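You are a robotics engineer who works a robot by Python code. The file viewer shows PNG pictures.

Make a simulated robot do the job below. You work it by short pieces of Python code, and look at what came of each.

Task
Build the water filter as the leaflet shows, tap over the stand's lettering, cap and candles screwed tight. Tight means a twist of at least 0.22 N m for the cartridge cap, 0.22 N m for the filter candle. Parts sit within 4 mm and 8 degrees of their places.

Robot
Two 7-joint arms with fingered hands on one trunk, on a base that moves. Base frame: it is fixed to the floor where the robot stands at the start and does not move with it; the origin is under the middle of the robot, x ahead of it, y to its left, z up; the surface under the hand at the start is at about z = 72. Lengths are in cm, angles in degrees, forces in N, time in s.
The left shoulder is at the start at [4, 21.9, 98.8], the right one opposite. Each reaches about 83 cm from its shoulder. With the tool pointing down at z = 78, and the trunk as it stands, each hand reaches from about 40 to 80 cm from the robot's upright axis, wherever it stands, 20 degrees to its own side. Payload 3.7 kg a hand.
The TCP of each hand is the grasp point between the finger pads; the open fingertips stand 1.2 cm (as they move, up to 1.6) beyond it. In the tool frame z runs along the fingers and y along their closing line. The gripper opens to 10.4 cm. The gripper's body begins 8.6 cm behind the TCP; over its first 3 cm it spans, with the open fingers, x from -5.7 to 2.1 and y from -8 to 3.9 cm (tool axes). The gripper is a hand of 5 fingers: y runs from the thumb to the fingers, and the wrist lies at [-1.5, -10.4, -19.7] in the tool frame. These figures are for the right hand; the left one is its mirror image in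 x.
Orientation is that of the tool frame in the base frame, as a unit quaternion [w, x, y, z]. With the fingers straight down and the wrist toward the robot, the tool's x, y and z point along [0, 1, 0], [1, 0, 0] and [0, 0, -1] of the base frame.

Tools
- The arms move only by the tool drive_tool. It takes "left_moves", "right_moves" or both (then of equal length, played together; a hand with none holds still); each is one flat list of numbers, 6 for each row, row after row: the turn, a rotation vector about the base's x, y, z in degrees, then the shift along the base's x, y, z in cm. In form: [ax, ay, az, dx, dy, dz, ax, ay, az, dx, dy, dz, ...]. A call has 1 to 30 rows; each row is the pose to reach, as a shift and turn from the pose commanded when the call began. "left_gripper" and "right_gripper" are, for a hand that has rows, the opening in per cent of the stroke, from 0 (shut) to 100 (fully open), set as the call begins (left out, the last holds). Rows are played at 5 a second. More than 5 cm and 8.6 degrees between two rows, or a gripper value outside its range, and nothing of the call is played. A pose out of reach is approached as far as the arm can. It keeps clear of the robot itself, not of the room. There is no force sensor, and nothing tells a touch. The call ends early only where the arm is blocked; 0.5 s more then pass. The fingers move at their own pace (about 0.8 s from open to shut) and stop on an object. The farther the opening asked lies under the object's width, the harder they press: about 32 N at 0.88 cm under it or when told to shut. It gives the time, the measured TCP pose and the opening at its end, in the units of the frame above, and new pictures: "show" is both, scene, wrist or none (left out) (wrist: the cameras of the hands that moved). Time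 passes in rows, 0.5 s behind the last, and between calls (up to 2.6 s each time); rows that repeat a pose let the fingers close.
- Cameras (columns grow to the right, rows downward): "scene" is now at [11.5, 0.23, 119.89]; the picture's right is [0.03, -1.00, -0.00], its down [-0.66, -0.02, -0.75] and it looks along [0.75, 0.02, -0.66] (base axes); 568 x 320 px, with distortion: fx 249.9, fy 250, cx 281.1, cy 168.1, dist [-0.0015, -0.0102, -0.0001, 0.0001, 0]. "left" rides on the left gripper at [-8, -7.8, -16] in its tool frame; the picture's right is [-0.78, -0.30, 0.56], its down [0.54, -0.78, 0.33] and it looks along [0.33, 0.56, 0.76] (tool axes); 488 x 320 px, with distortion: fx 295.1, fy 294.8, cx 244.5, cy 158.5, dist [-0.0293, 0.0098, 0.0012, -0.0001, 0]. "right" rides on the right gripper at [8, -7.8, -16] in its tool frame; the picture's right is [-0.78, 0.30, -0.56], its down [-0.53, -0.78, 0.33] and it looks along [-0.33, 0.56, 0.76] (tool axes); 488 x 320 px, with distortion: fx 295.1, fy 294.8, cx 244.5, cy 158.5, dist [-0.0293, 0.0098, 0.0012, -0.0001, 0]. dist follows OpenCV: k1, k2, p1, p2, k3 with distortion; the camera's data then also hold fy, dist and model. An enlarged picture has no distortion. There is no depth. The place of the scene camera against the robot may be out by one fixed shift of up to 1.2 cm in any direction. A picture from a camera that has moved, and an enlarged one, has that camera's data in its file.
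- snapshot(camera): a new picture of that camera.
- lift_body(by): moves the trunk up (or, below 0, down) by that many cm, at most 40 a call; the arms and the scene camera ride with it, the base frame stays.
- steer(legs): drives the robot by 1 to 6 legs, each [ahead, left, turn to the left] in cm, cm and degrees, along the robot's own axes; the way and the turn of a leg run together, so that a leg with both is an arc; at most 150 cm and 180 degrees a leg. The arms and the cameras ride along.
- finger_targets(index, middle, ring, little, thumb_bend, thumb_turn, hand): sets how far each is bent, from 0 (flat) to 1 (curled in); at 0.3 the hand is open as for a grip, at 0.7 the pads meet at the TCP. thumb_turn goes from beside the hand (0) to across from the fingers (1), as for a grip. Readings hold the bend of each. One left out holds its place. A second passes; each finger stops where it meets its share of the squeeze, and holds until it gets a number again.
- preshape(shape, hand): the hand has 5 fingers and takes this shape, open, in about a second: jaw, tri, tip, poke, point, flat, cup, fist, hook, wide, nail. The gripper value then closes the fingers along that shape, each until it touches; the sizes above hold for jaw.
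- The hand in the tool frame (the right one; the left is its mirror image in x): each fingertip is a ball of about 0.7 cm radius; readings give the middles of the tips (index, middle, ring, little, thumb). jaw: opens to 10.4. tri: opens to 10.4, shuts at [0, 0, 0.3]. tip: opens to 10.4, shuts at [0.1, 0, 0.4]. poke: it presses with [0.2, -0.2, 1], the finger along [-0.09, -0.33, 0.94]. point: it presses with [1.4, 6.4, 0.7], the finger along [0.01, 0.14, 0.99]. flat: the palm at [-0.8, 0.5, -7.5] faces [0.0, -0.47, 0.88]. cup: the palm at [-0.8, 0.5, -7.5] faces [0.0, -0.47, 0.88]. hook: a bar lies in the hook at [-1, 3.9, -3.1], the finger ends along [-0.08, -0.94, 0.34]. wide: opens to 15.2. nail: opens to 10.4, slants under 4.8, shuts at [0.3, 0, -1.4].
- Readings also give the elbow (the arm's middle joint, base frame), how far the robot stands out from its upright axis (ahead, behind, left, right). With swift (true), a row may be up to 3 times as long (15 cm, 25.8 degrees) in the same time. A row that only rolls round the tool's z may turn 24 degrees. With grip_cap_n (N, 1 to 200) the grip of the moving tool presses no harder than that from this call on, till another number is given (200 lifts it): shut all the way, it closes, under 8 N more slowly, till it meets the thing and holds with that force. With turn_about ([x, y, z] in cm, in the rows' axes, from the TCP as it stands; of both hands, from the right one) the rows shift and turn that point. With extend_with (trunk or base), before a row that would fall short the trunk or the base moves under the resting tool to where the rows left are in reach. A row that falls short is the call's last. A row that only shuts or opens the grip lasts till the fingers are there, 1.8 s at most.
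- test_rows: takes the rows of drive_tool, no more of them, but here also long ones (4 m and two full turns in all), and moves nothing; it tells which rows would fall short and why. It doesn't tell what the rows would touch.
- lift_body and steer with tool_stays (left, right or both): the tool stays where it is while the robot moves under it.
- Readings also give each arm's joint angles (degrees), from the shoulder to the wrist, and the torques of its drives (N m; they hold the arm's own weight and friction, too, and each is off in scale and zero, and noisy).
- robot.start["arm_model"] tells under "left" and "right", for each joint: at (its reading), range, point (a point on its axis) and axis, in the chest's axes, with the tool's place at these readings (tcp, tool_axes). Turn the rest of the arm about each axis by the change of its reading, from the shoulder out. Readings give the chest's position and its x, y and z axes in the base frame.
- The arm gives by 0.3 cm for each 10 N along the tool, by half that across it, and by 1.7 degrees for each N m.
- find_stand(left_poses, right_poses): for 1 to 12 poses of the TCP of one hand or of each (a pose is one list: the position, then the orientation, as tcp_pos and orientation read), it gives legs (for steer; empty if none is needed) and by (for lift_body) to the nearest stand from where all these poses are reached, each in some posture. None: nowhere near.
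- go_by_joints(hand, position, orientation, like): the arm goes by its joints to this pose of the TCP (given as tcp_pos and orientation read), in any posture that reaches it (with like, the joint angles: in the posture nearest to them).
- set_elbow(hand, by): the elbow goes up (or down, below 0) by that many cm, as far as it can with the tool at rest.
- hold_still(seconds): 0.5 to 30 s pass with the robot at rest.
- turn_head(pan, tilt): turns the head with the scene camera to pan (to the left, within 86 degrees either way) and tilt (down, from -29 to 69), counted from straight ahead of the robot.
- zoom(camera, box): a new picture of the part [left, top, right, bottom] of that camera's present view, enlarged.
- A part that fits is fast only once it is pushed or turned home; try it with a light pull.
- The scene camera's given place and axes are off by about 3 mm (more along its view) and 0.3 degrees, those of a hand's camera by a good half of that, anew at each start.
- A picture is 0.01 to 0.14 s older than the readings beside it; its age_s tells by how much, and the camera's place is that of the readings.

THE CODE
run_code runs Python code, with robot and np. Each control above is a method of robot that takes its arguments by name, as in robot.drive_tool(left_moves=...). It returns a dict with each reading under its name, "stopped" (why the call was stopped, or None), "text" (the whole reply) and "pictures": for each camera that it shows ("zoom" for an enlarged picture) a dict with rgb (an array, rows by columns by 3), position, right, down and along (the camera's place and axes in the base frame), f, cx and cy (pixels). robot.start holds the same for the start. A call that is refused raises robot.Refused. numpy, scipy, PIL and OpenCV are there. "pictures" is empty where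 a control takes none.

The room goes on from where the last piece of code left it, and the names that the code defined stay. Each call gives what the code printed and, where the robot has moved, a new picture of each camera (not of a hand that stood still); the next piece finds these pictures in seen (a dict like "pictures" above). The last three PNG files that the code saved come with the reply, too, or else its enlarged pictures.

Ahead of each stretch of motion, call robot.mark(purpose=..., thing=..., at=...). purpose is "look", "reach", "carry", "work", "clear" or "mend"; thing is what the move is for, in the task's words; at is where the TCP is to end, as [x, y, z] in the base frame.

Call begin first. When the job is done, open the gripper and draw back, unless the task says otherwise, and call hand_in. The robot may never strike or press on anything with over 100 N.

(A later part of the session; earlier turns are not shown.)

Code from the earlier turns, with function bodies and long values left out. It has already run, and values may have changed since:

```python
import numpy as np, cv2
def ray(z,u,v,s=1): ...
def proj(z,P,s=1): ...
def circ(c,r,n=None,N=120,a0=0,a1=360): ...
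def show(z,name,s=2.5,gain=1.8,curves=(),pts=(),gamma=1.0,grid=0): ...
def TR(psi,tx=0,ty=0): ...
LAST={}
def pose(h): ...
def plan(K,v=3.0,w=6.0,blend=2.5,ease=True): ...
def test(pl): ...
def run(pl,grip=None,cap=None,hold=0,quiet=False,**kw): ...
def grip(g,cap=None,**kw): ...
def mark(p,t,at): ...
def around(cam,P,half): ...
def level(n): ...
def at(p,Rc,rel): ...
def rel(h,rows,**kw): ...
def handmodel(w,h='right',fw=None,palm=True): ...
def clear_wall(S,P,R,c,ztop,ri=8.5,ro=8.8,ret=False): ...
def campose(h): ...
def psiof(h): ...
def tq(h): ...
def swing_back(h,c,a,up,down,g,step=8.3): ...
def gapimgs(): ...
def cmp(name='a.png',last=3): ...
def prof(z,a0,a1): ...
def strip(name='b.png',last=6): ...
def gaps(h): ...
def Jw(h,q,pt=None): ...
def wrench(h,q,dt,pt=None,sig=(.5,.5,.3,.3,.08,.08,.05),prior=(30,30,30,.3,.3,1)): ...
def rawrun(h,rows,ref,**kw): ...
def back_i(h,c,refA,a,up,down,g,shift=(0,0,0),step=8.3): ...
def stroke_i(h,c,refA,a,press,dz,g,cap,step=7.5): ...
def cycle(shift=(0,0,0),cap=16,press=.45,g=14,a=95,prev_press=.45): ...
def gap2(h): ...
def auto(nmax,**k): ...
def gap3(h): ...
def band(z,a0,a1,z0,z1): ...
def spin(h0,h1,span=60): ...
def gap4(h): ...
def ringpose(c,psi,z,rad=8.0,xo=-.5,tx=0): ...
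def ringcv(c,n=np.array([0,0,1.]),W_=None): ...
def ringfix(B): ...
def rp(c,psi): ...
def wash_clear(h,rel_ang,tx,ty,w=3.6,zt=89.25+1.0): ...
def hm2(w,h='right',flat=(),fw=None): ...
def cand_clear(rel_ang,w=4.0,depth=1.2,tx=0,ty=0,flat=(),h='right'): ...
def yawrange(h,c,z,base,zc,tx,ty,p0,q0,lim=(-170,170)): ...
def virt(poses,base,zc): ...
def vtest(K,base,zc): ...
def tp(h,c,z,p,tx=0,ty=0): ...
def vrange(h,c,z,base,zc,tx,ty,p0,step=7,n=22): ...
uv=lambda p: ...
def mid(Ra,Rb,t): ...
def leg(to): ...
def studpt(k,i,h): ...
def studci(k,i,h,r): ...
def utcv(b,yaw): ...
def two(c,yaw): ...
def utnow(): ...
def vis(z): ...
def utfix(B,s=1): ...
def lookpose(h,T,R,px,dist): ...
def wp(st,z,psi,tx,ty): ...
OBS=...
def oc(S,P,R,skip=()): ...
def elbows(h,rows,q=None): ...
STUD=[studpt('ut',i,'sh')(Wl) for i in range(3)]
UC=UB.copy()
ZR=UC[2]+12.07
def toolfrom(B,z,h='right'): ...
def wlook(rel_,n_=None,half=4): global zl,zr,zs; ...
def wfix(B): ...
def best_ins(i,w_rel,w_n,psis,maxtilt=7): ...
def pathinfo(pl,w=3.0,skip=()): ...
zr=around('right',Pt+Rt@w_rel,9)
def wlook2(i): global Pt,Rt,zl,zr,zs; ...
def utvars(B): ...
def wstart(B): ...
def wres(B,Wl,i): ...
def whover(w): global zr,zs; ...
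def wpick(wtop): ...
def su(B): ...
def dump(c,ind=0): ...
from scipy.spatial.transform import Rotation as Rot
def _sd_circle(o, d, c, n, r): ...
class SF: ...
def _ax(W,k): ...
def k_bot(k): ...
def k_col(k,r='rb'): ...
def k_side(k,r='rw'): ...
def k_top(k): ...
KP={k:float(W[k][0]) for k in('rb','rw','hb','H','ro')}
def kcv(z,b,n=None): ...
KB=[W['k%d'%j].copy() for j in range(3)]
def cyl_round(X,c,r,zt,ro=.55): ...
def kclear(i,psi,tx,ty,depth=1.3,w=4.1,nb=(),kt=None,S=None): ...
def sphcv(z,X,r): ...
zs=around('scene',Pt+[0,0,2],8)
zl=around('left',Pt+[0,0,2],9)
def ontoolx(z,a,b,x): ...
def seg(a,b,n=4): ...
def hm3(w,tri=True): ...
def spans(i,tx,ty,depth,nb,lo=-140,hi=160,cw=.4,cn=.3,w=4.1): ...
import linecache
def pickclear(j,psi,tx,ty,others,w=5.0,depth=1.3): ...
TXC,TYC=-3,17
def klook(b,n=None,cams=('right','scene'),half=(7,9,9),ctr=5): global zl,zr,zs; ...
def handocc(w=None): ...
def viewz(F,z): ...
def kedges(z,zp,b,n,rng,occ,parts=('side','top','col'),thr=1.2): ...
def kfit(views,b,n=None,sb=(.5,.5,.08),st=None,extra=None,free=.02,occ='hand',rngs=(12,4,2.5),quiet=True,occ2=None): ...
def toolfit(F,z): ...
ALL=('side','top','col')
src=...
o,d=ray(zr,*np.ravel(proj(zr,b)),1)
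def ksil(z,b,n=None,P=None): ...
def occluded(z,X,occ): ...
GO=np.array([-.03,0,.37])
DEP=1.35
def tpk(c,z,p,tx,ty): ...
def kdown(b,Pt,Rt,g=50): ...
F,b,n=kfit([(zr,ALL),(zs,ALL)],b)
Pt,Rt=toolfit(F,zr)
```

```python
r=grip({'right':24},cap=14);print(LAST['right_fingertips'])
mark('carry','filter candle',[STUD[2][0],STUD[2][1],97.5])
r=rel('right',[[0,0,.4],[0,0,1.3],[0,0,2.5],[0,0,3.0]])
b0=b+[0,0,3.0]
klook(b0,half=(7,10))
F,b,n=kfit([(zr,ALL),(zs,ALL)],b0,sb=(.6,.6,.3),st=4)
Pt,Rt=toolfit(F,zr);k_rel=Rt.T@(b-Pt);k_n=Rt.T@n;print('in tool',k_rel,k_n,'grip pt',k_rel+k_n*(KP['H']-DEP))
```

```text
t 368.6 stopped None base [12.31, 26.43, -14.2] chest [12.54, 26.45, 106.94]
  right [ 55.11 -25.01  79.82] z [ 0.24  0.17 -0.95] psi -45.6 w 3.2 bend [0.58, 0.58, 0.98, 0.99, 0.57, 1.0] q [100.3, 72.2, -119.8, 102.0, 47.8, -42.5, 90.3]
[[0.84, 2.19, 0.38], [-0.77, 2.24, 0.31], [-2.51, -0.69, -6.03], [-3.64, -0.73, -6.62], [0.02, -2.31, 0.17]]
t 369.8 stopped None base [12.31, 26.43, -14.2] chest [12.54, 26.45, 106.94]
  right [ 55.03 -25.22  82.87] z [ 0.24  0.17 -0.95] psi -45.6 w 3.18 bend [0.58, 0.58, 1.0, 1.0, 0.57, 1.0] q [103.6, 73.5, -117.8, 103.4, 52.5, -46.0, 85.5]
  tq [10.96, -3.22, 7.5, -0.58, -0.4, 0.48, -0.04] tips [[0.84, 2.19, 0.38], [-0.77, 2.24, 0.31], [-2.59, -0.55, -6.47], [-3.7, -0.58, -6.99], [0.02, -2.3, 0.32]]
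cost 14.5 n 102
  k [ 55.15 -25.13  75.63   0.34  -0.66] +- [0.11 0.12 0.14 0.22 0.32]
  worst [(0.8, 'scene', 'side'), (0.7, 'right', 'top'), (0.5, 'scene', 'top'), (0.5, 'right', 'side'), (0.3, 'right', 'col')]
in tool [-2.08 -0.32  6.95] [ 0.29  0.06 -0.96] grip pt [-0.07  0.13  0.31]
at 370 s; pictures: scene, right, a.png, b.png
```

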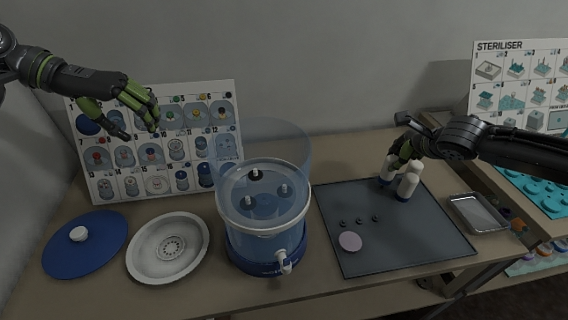

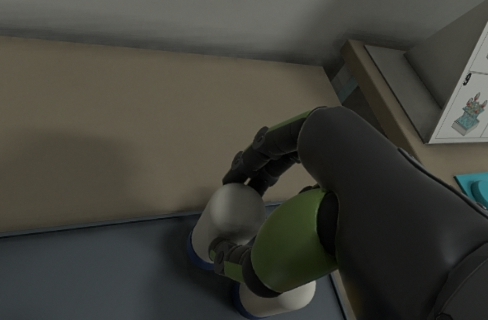

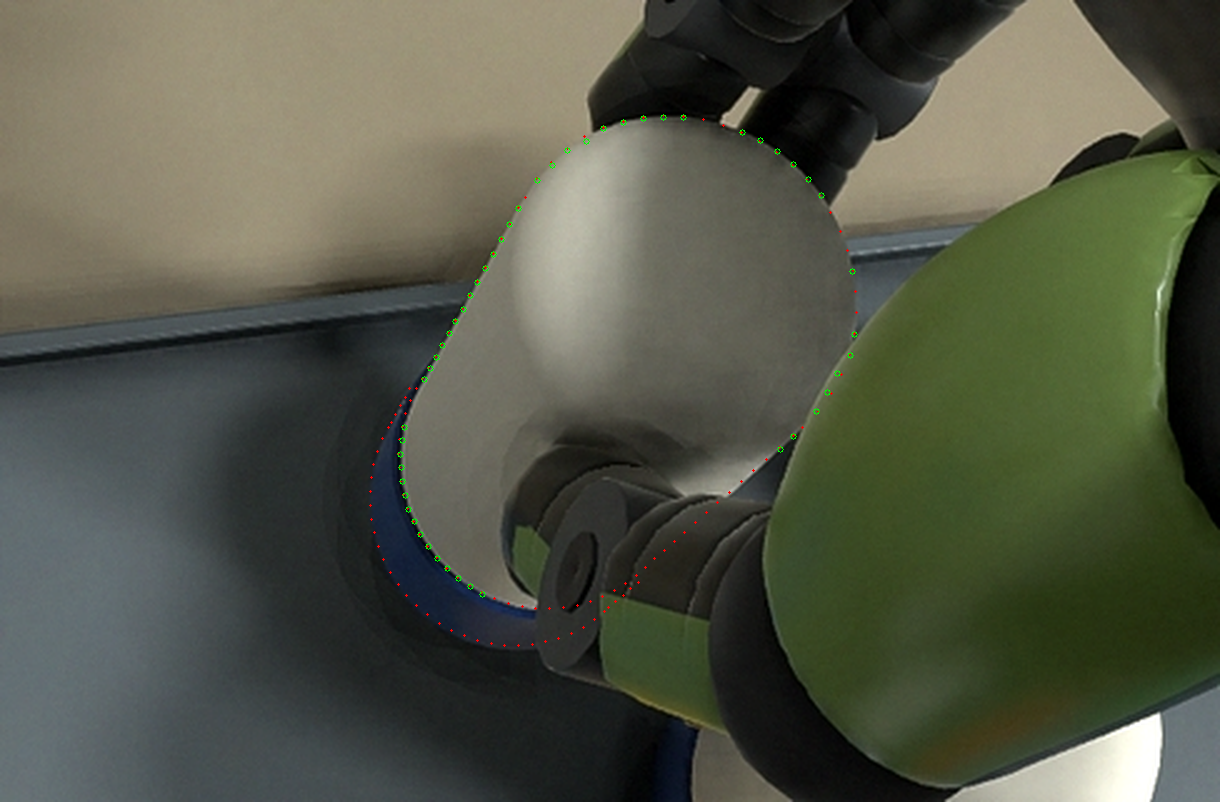

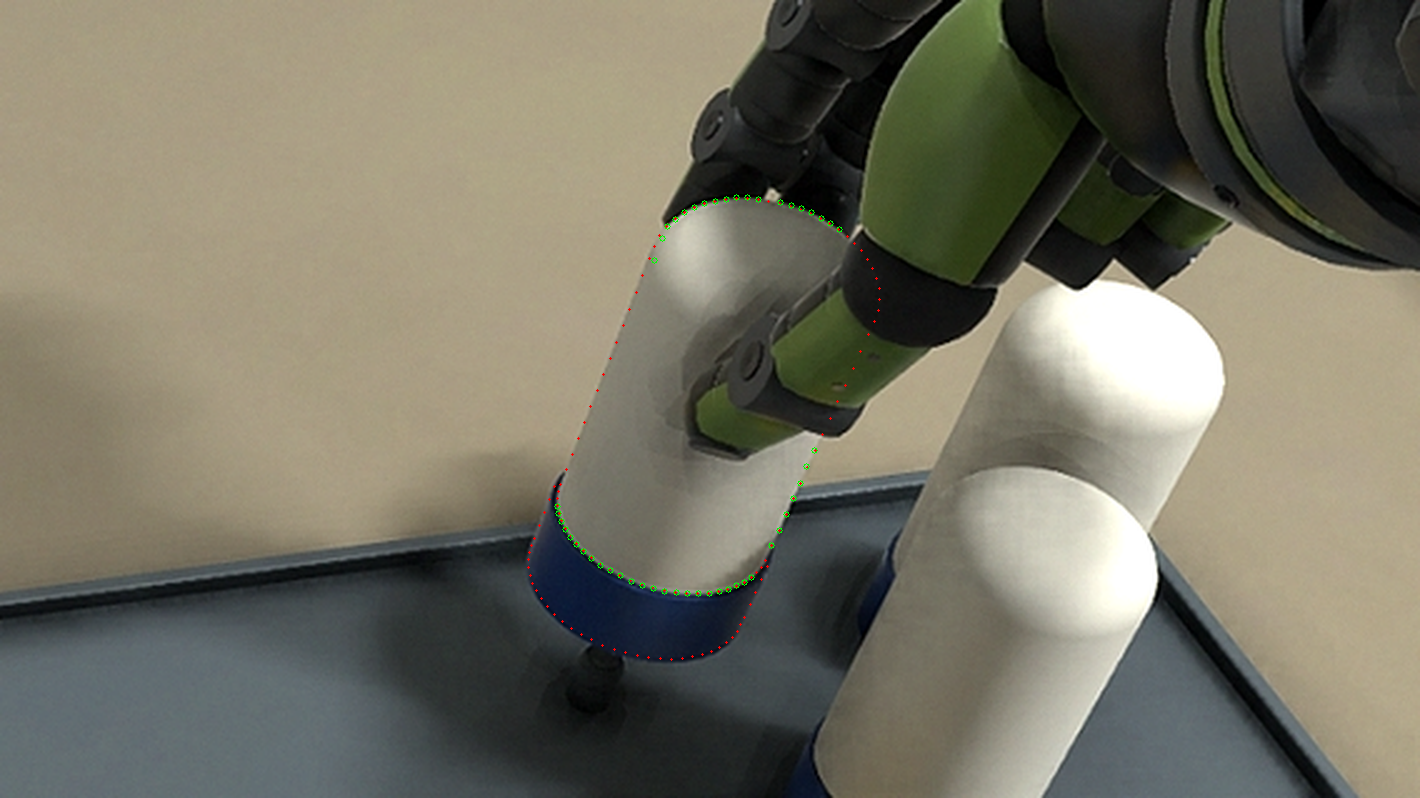

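```python
OBS.pop('k1',None)
def kR(psi,tx=None,ty=None):
    R=TR(psi,TXC if tx is None else tx,TYC if ty is None else ty);return level(R@k_n)@R
def kpath(pl,w,nb=()):
    S=hm3(w);Sl=handmodel(4.4,'left');Pl,Rl=pose('left');Xl=Pl+Sl[:,:3]@Rl.T;o=[]
    Sk=np.array([[*(k_rel+k_n*h),2.0] for h in(1.0,2.5,4,5.5,6.5)])
    for p,q in pl['right']:
        X=p+S[:,:3]@q.T;dd=(np.linalg.norm(X[:,None]-Xl[None],axis=2)-S[:,3][:,None]-Sl[:,3][None]).min()
        o.append((clear_wall(S,p,q,UC,ZR,8.5,8.8),clear_wall(Sk,p,q,UC,ZR,8.5,8.8),min([9]+[oc(np.vstack([S,Sk]),p,q,('tanks','stand','tap'))[0]]),dd))
    o=np.minimum(np.array(o),9);E=elbows('right',pl['right'])
    print('rows',len(o),'\n hand-wall',np.round(o[:,0],1).tolist(),'\n candle-wall',np.round(o[:,1],1).tolist(),'\n others %.1f left hand %.1f'%(o[:,2].min(),o[:,3].min()),test(pl)[:200])
st=STUD[2];Ri=kR(-66);print(Ri@k_n,psiof('right'))
P0,R0=pose('right')
K={'right':[(P0+[0,0,8],R0),(np.array([55.5,-19,104.]),mid(R0,Ri,.3)),(np.array([56.5,-6,111.5]),mid(R0,Ri,.7)),at(st+[0,0,12.8],Ri,k_rel),at(st+[0,0,6],Ri,k_rel),at(st+[0,0,.7],Ri,k_rel)]}
pl=plan(K,v=[3,3.4,3.4,3.2,2.8,2.4])
kpath(pl,3.2)
print([np.round(p,1).tolist() for p,q in pl['right']])
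```

```text
[ 0. -0.  1.] -45.59643168844323
rows 24 
 hand-wall [9.0, 9.0, 9.0, 9.0, 9.0, 9.0, 9.0, 9.0, 9.0, 9.0, 9.0, 9.0, 9.0, 9.0, 9.0, 9.0, 9.0, 8.9, 7.5, 5.1, 2.8, 1.7, 1.3, 1.3] 
 candle-wall [9.0, 9.0, 9.0, 9.0, 9.0, 9.0, 9.0, 9.0, 9.0, 9.0, 9.0, 9.0, 6.7, 4.4, 2.6, 2.4, 3.3, 3.4, 2.5, 2.2, 2.2, 2.2, 2.2, 2.2] 
 others 2.0 left hand 9.0 every row is in reach
right fingertips at the last pose, as now bent (base frame): [[60.1, 10.1, 99.4], [58.7, 9.3, 99.0], [54.1, 10.8, 104.8], [52.9, 10.3, 104.9], [57.5, 13.9, 98.9]]
[[55.0, -25.2, 83.5], [55.0, -25.2, 85.3], [55.0, -25.2, 88.1], [55.1, -24.7, 91.2], [55.2, -23.6, 94.2], [55.3, -22.2, 97.3], [55.4, -20.7, 100.4], [55.5, -18.9, 103.1], [55.7, -16.5, 105.3], [55.9, -13.6, 107.1], [56.1, -10.7, 108.8], [56.4, -7.7, 110.3], [56.6, -4.6, 111.2], [57.0, -1.5, 111.5], [57.3, 1.7, 111.5], [57.6, 4.9, 111.5], [57.9, 8.1, 111.5], [58.2, 10.4, 110.8], [58.3, 11.6, 109.0], [58.3, 11.7, 106.3], [58.3, 11.7, 103.7], [58.3, 11.7, 101.4], [58.3, 11.7, 99.9], [58.3, 11.7, 99.4]]
at 370 s; pictures: scene
```

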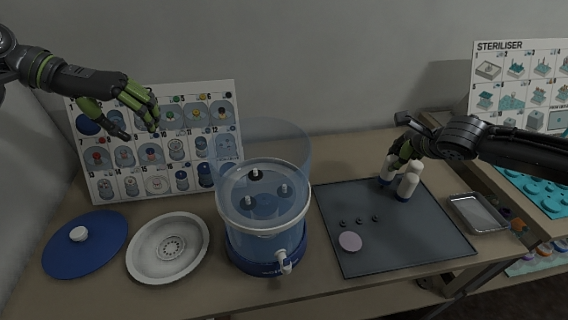

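```python
r=run(pl);print(tq('right'),LAST['right_fingertips'])
def klook3(i,ctr=2.5):
    global zr,zs,zl,Pt,Rt
    Pt,Rt=campose('right');b=Pt+Rt@k_rel;n=Rt@k_n;c=np.r_[STUD[i][:2],STUD[i][2]+ctr]
    zr=around('right',c+[0,0,2],7.5);zs=around('scene',c,12);zl=around('left',c,11)
    for z,nm in((zr,'a'),(zs,'b'),(zl,'c')): show(z,nm+'.png',curves=kcv(z,b,n)+[np.vstack([circ(s_-[0,0,1.7],1.575,N=30) for s_ in STUD])],pts=list(STUD),gain=2.1)
    return b,n
b,n=klook3(2);print(b,n)
```

```text
t 375.7 stopped None base [12.31, 26.43, -14.2] chest [12.69, 26.61, 106.69]
  right [58.49 11.64 99.51] z [ 0.29  0.07 -0.95] psi -65.5 w 3.22 bend [0.59, 0.58, 1.0, 1.0, 0.57, 1.0] q [125.8, 12.1, -108.1, 105.3, 83.4, -94.0, 144.1]
[13.74, 1.5, 5.41, -3.03, -0.72, -0.41, -0.04] [[0.77, 2.19, 0.38], [-0.93, 2.21, 0.41], [-2.45, -0.42, -6.58], [-3.7, -0.58, -6.99], [0.09, -2.36, 0.09]]
[58.51 11.59 92.24] [-0. -0.  1.]
at 376 s; pictures: scene, right, a.png, b.png, c.png
```

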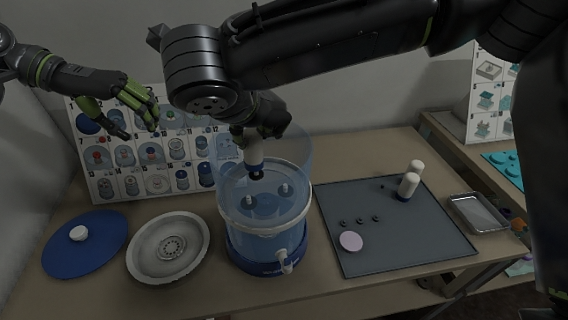

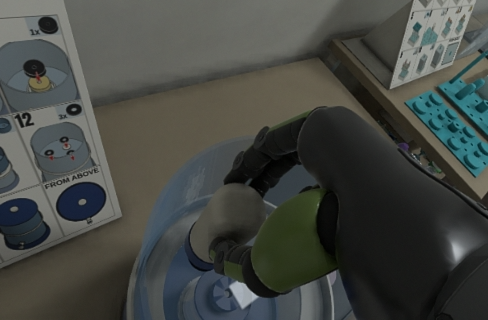

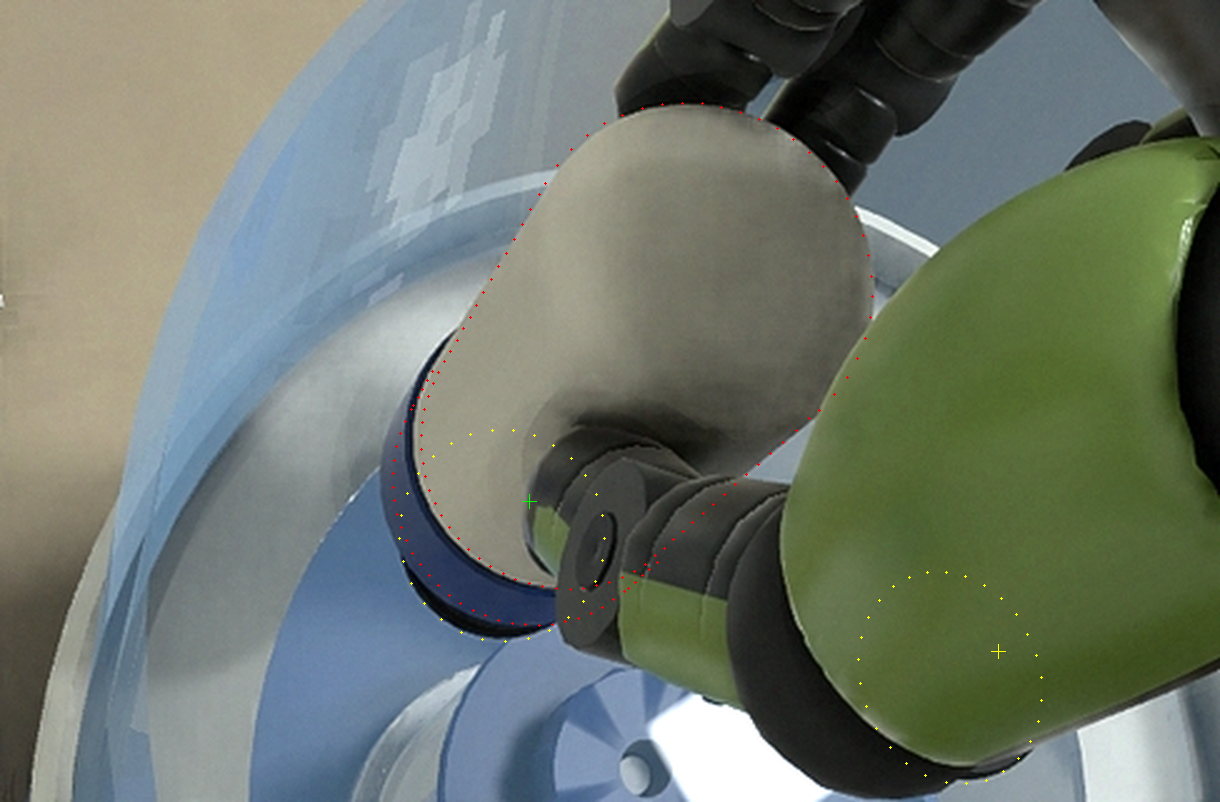

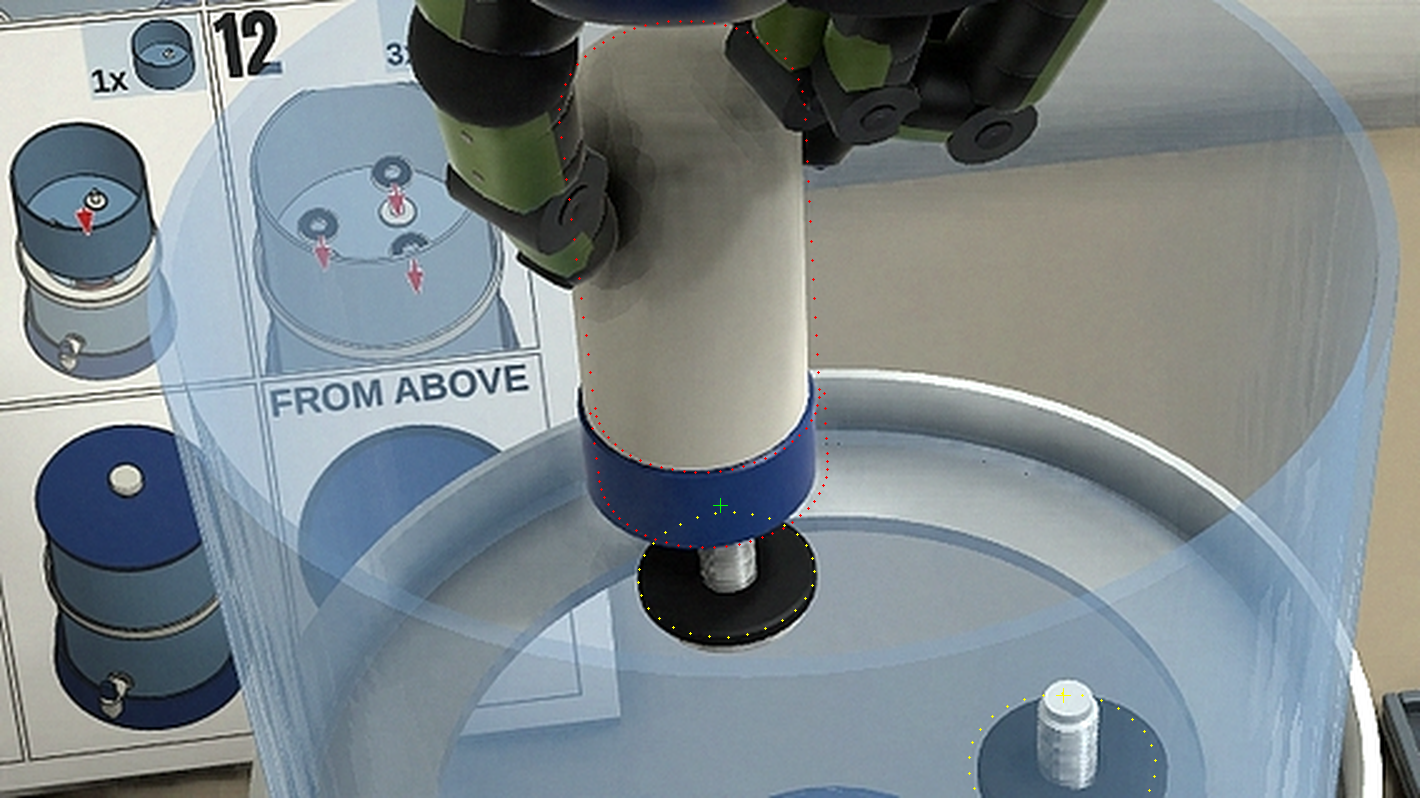

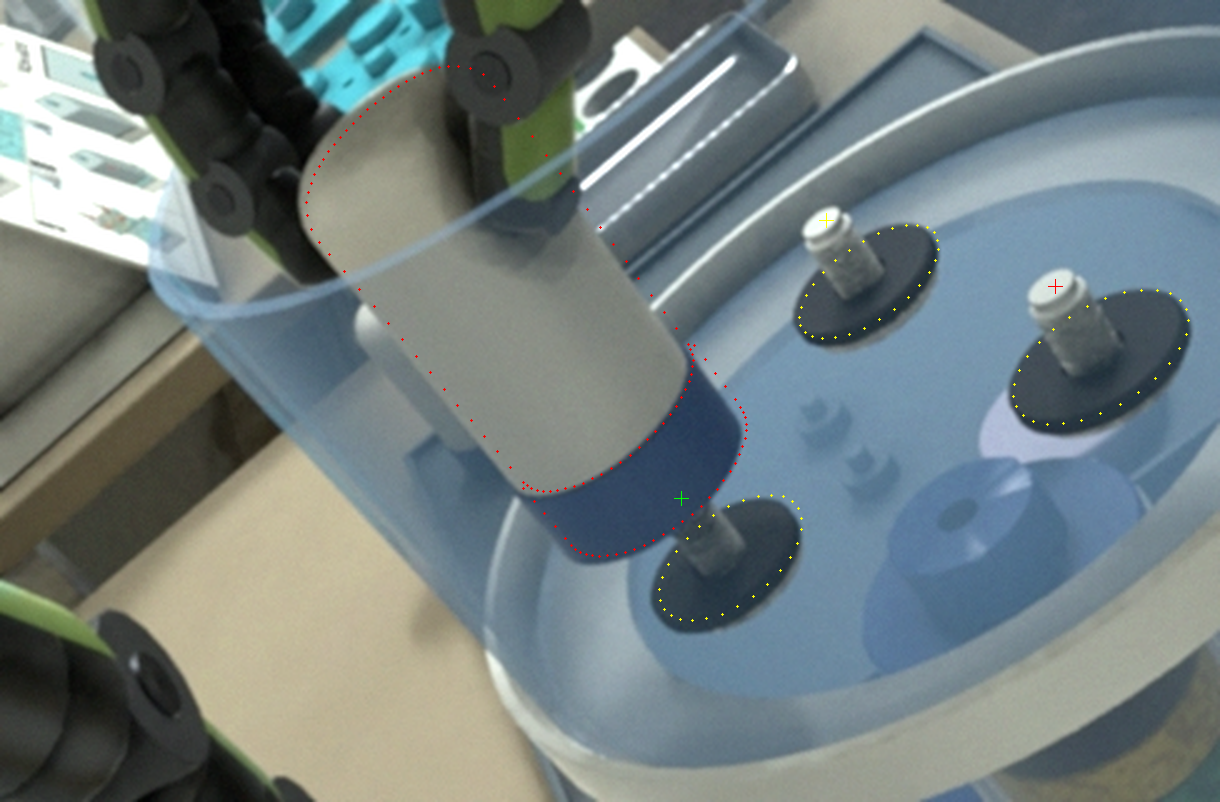

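```python
def utv(F):
    F.var('ut',[54.03,11.66,88.96],.12);F.var('utyaw',119.45,.4);F.var('sr',4.31,.01);F.var('sh',2.555,.01)
def s_tip(i): f=studpt('ut',i,'sh');return lambda W:(f(W),)
def s_side(i): f=studpt('ut',i,1.5);return lambda W:(f(W),.5,np.array([0,0,1.]))
def w_ci(i,h): f=studpt('ut',i,h);return lambda W:(f(W)+np.r_[W['wo%d'%i],0],1.575,np.array([0,0,1.]))
def ex(F):
    utv(F);F.var('wo2',[0,0],.05)
    F.add(zl,'pt',[(1053,289)],s_tip(0),name='lA');F.add(zl,'pt',[(823,224)],s_tip(1),name='lB');F.add(zs,'pt',[(1066,696)],s_tip(1),name='sB')
    F.add(zs,'si',[(699,552),(701,575),(755,548),(757,572)],s_side(2),name='sC')
    F.add(zl,'si',[(680,543),(697,567),(724,512),(741,537)],s_side(2),name='lC',sig=1)
    F.add(zs,'ci',[(640,600),(660,628),(700,644),(740,645),(785,629),(812,598)],w_ci(2,.55),name='sw')
    F.add(zl,'ci',[(660,620),(690,633),(740,621),(785,582),(801,545)],w_ci(2,.55),name='lw')
    F.add(zl,'ci',[(740,504),(770,498),(795,508),(655,575)],w_ci(2,.85),name='lw2')
    F.add(zr,'ci',[(420,597),(455,626),(500,638),(535,633)],w_ci(2,.55),name='rw')
    F.add(zs,'ci',[(595,505),(630,534),(690,548),(750,540),(795,514)],k_bot('k'),name='sbot')
    F.add(zl,'ci',[(575,557),(605,563),(650,551),(715,500),(741,450)],k_bot('k'),name='lbot')
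    F.add(zr,'ci',[(382,500),(402,555),(440,598),(490,622),(535,626)],k_bot('k'),name='rbot')
    F.S['rb'][:]=.05;F.S['hb'][:]=.05
F,b,n=kfit([(zr,ALL),(zs,ALL),(zl,ALL)],b,n,sb=(.5,.5,.3),st=3,extra=ex,rngs=(7,3,2))
def kres(F,i):
    f=lambda W:studpt('ut',i,'sh')(W)-W['k'][:3];d=f(F.W);print('stud - base',d,'+-',F.sdof(f),'stud',studpt('ut',i,'sh')(F.W),'tilt',F.W['k'][3:],'rb,hb',F.W['rb'],F.W['hb']);return d
d=kres(F,2);Pt,Rt=toolfit(F,zr);print('tool',Pt,pose('right')[0],'in tool',Rt.T@(b-Pt),Rt.T@n)
```

```text
cost 76.1 n 200
  k [58.67 11.89 92.35 -1.32 -1.13] +- [0.07 0.07 0.07 0.14 0.23]
  ut [54.1  11.69 88.99] +- [0.07 0.07 0.08]
  utyaw [119.21] +- [0.2]
  sr [4.3] +- [0.01]
  sh [2.55] +- [0.01]
  wo2 [0.05 0.01] +- [0.02 0.02]
  worst [(2.2, 'left', 'lbot'), (2.2, 'left', 'lB'), (1.8, 'left', 'top'), (1.8, 'left', 'lw2'), (1.5, 'scene', 'top')]
stud - base [-0.26 -0.26 -0.82] +- [0.02 0.02 0.03] stud [58.4  11.63 91.53] tilt [-1.32 -1.13] rb,hb [2.] [1.72]
tool [58.46 11.84 99.5 ] [58.49 11.64 99.51] in tool [-1.89 -0.41  6.88] [ 0.26  0.07 -0.96]
at 376 s; pictures: a.png, b.png, c.png
```

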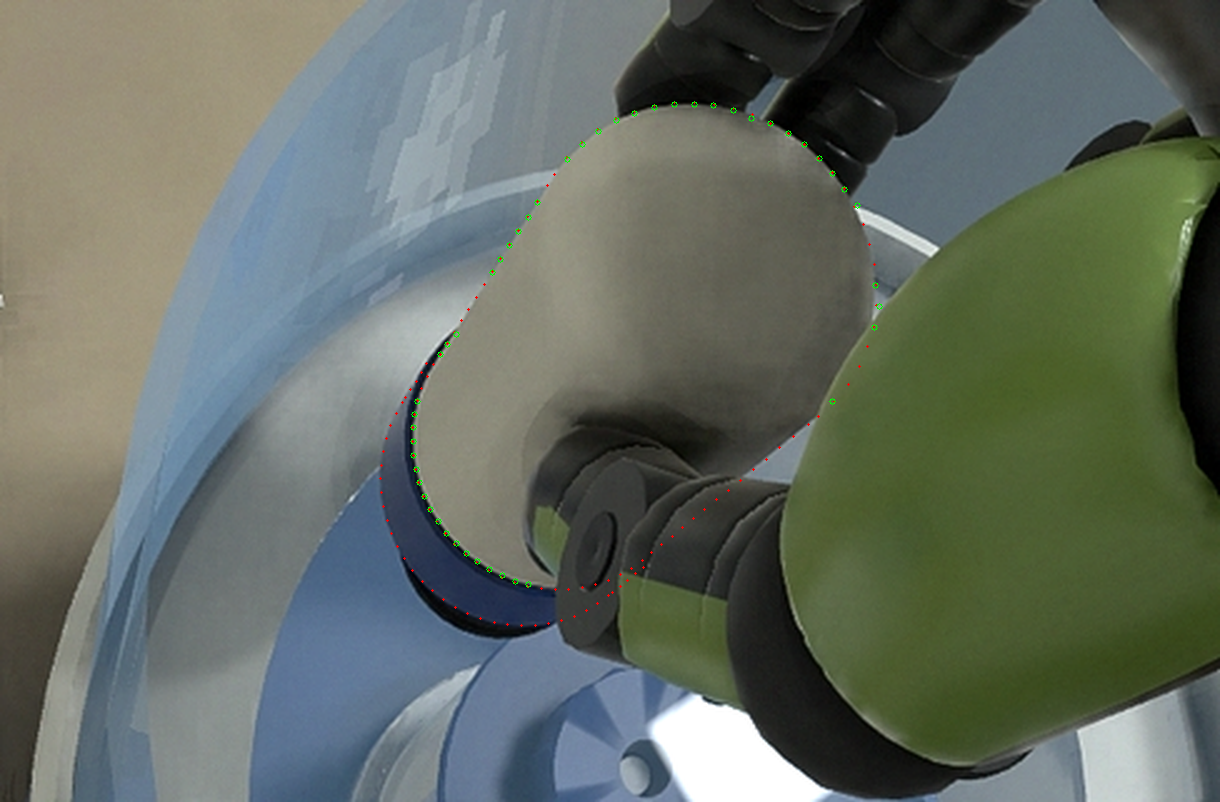

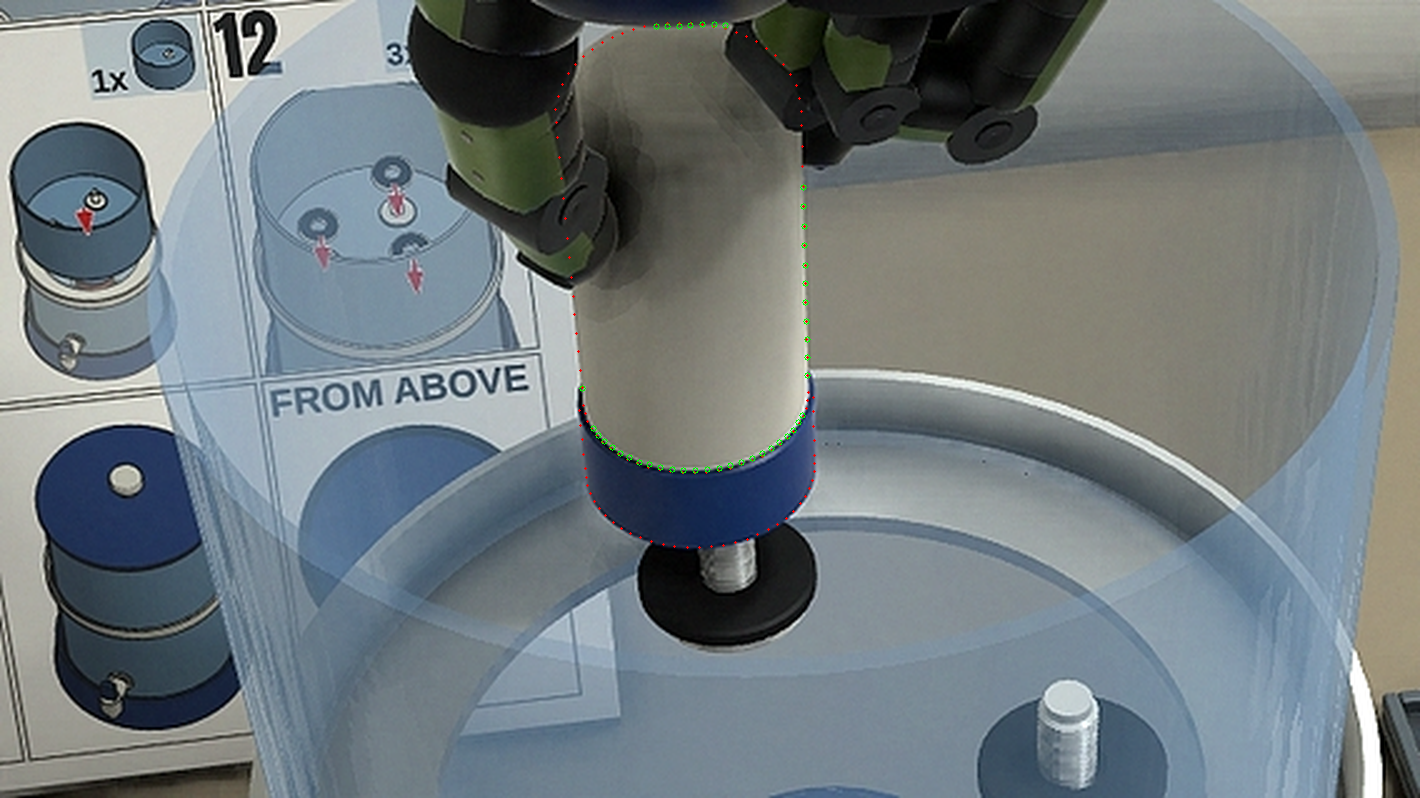

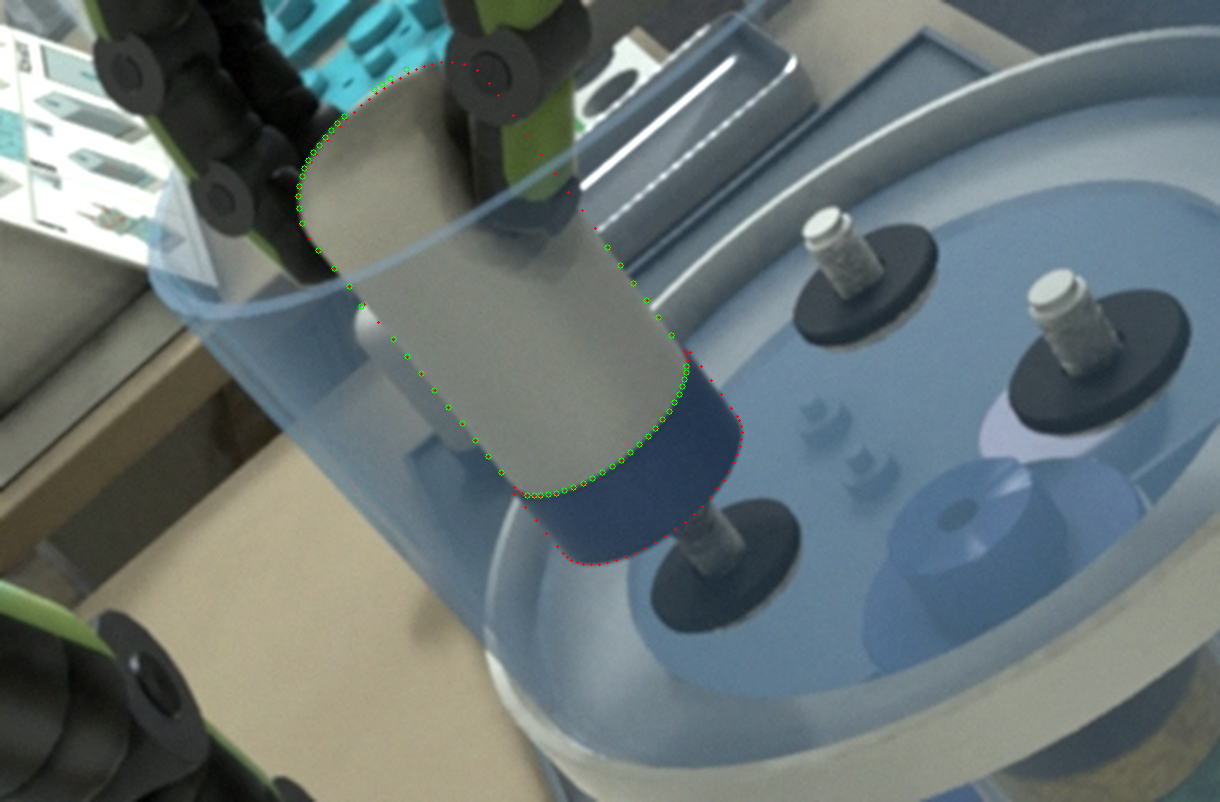

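```python
def kalign(b,n,d,Pt,drops):
    Q=level(n);rv=np.degrees(Rot.from_matrix(Q).as_rotvec());sh=(b+[d[0],d[1],0]+Q@(Pt-b))-Pt;print('turn',rv,'shift',sh)
    rows=[]
    for j,dz in enumerate(drops):
        f=min(1,(j+1)/2.);rows.append([*(rv*f),*(sh*f+[0,0,-dz])])
    return rel('right',rows)
T0=np.array(tq('right'))
r=kalign(b,n,d,Pt,[.1,.3,.5,.8,1.1,1.4,1.5])
k_rel=Rt.T@(b-Pt);k_n=Rt.T@n
print('wrench',wrench('right',LAST['right_joint angles'],np.array(tq('right'))-T0,pt=(0,0,.37))[0])
b,n=klook3(2);print(b,n)
```

```text
turn [-1.13  1.32  0.  ] shift [-0.1  -0.12  0.  ]
t 377.3 stopped None base [12.31, 26.43, -14.2] chest [12.7, 26.62, 106.69]
  right [58.1  11.58 98.04] z [ 0.27  0.04 -0.96] psi -65.4 w 3.01 bend [0.59, 0.58, 1.0, 1.0, 0.59, 1.0] q [124.4, 11.1, -109.1, 105.3, 82.9, -94.4, 144.3]
  tq [13.23, 0.84, 5.23, -2.83, -0.75, -0.41, 0.02] tips [[0.77, 2.19, 0.38], [-0.82, 2.28, 0.43], [-2.45, -0.42, -6.58], [-3.7, -0.58, -6.99], [-0.03, -2.29, 0.33]]
wrench [ 0.21  0.82 -1.25 -0.22 -0.14 -0.14]
[58.42 11.51 91.03] [-0.  0.  1.]
at 377 s; pictures: scene, right, a.png, b.png, c.png
```

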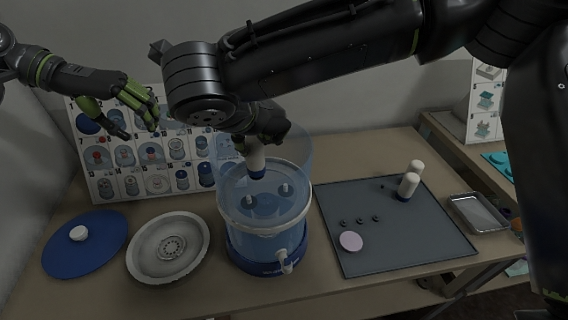

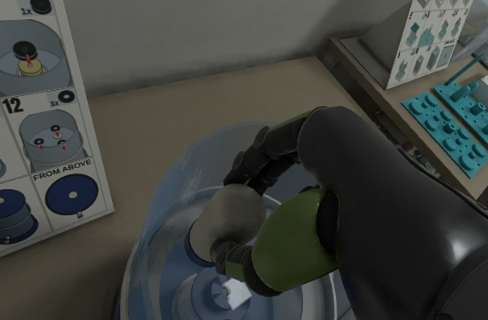

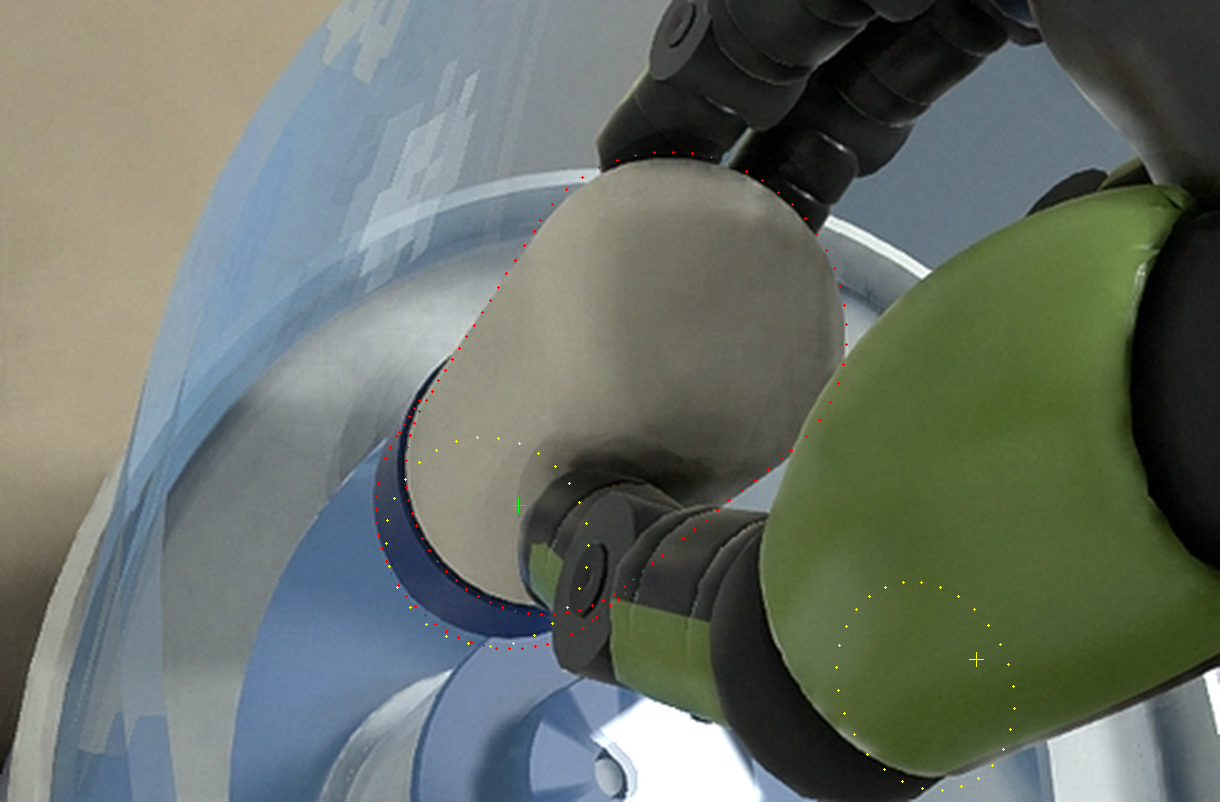

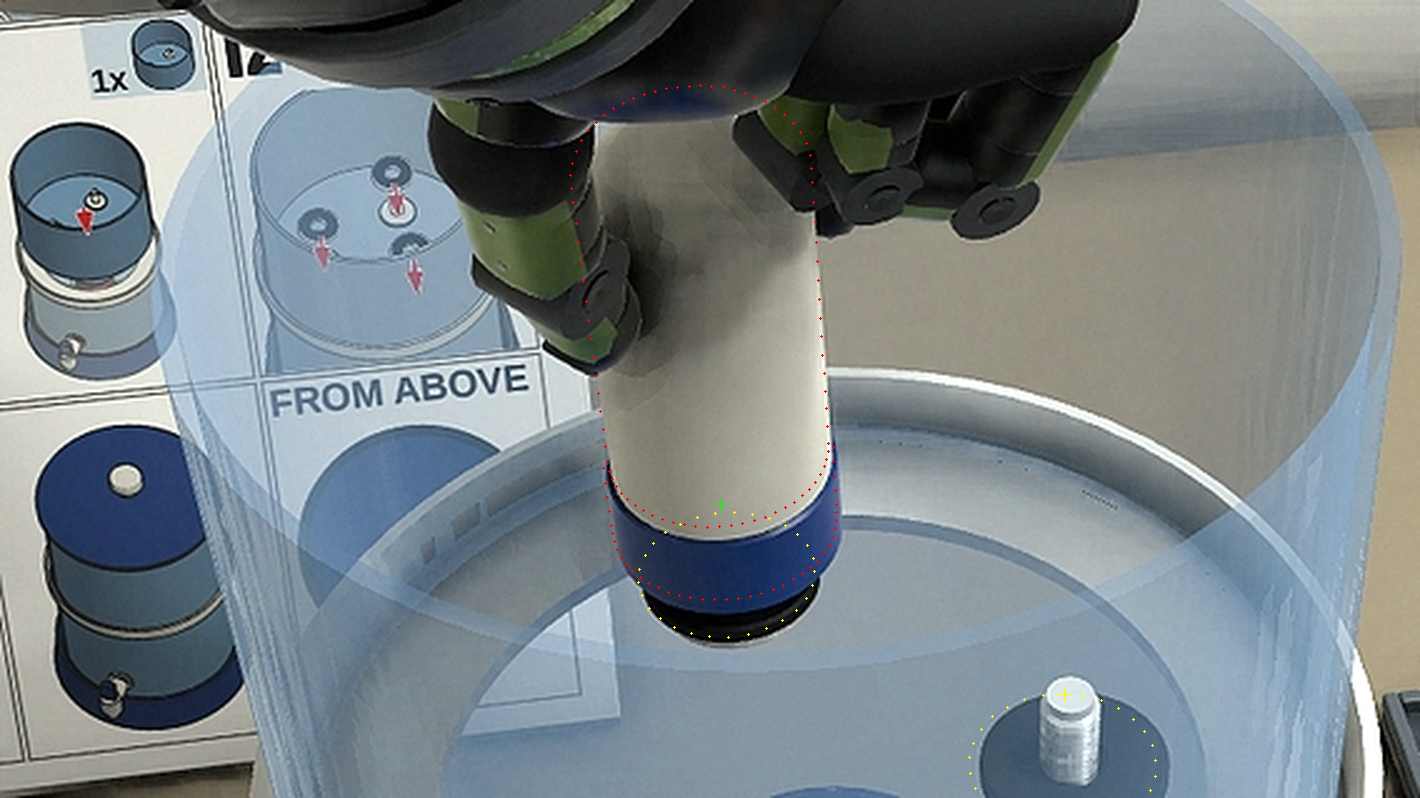

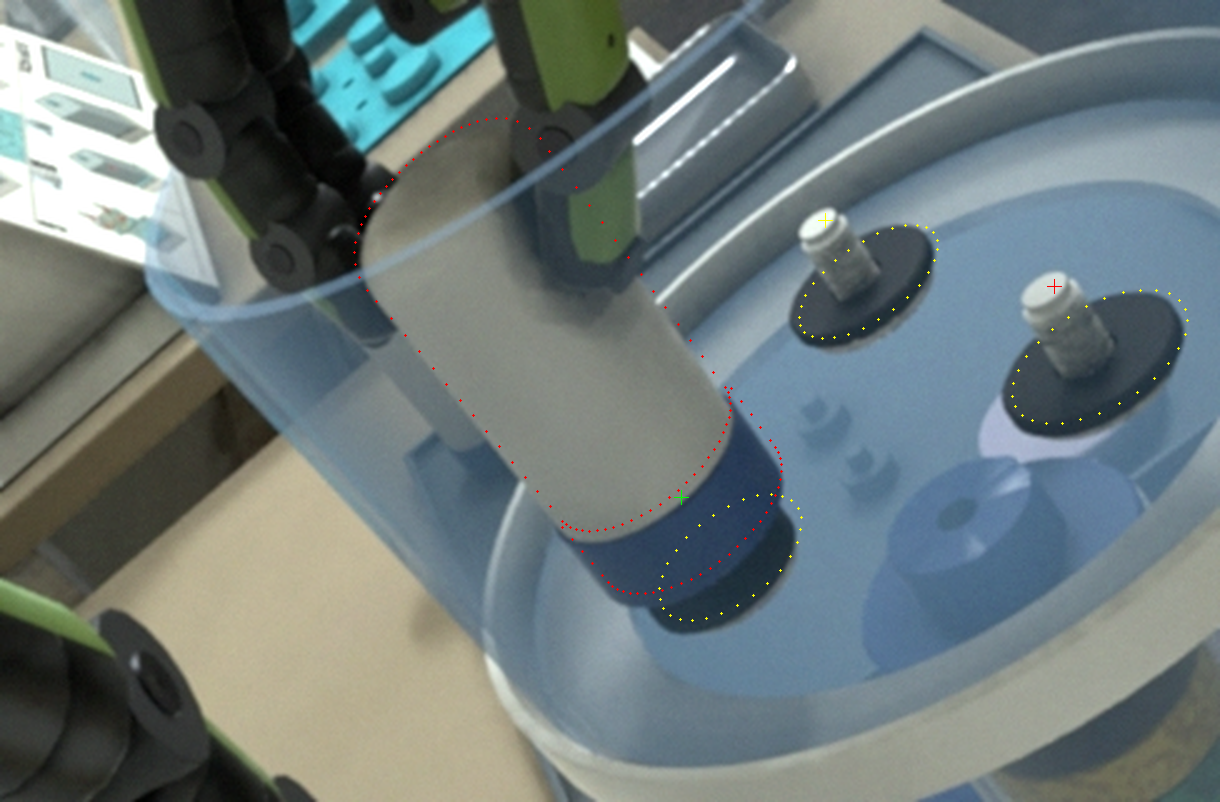

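```python
KP.update(rb=2.0,hb=1.72)
def ex(F):
    utv(F);F.var('wo2',[0,0],.05)
    F.add(zl,'pt',[(1046,291)],s_tip(0),name='lA');F.add(zl,'pt',[(819,224)],s_tip(1),name='lB');F.add(zs,'pt',[(1069,692)],s_tip(1),name='sB')
    F.add(zs,'ci',[(646,600),(665,627),(700,641),(740,642),(785,627),(815,594)],w_ci(2,.55),name='sw')
    F.add(zl,'ci',[(658,620),(685,633),(735,621),(780,582),(795,545)],w_ci(2,.55),name='lw')
    F.add(zs,'ci',[(622,566),(660,599),(720,613),(780,603),(825,576)],k_bot('k'),name='sbot')
    F.add(zl,'ci',[(615,601),(640,606),(690,593),(750,545),(779,500)],k_bot('k'),name='lbot')
    F.add(zr,'ci',[(374,500),(392,562),(430,608),(480,634),(525,636)],k_bot('k'),name='rbot')
F,b,n=kfit([(zr,ALL),(zs,('side','col')),(zl,ALL)],b,n,sb=(.5,.5,.3),st=3,extra=ex,rngs=(7,3,2))
d=kres(F,2);Pt,Rt=toolfit(F,zr);print('tool',Pt,pose('right')[0],'in tool',Rt.T@(b-Pt),Rt.T@n)
import os
for f_ in('a.png','b.png','c.png'): os.remove(f_)
```

```text
cost 33.4 n 174
  k [58.47 11.47 90.86 -1.41  1.42] +- [0.07 0.07 0.07 0.13 0.23]
  ut [54.13 11.6  89.  ] +- [0.07 0.07 0.08]
  utyaw [119.16] +- [0.24]
  sr [4.31] +- [0.01]
  sh [2.55] +- [0.01]
  wo2 [ 0.04 -0.02] +- [0.03 0.03]
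  worst [(1.6, 'scene', 'sbot'), (1.1, 'left', 'lB'), (0.9, 'left', 'top'), (0.9, 'left', 'lw'), (0.8, 'right', 'top')]
stud - base [-0.03  0.08  0.69] +- [0.03 0.03 0.02] stud [58.44 11.54 91.55] tilt [-1.41  1.42] rb,hb [2.01] [1.7]
tool [58.26 11.79 98.24] [58.1  11.58 98.04] in tool [-1.9  -0.18  7.14] [ 0.25  0.04 -0.97]
at 377 s; pictures: none, as the robot has not moved
```

```python
T0=np.array(tq('right'));q0=np.array(LAST['right_joint angles'])
r=rel('right',[[.07,-.05,-.15],[.14,-.10,-.4],[.14,-.1,-.7],[.14,-.1,-.9],[.14,-.1,-1.0]])
k_rel=Rt.T@(b-Pt);k_n=Rt.T@n
print('wrench',wrench('right',LAST['right_joint angles'],np.array(tq('right'))-T0,pt=(0,0,.37))[0])
b,n=klook3(2);print(b,n)
```

```text
t 378.3 stopped None base [12.31, 26.43, -14.2] chest [12.57, 26.59, 106.69]
  right [58.39 11.6  97.52] z [ 0.28  0.04 -0.96] psi -65.5 w 3.12 bend [0.59, 0.58, 1.0, 1.0, 0.58, 1.0] q [123.7, 11.1, -109.4, 105.5, 81.9, -94.1, 144.9]
  tq [8.19, 0.05, 2.4, -0.92, 0.45, 0.32, -0.15] tips [[0.88, 2.19, 0.39], [-0.82, 2.28, 0.43], [-2.45, -0.42, -6.58], [-3.7, -0.58, -6.99], [-0.09, -2.25, 0.24]]
wrench [  0.67  -0.61 -11.97   0.09  -0.17   0.13]
[58.63 11.24 90.19] [-0.03  0.02  1.  ]
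at 378 s; pictures: scene, right, a.png, b.png, c.png
```

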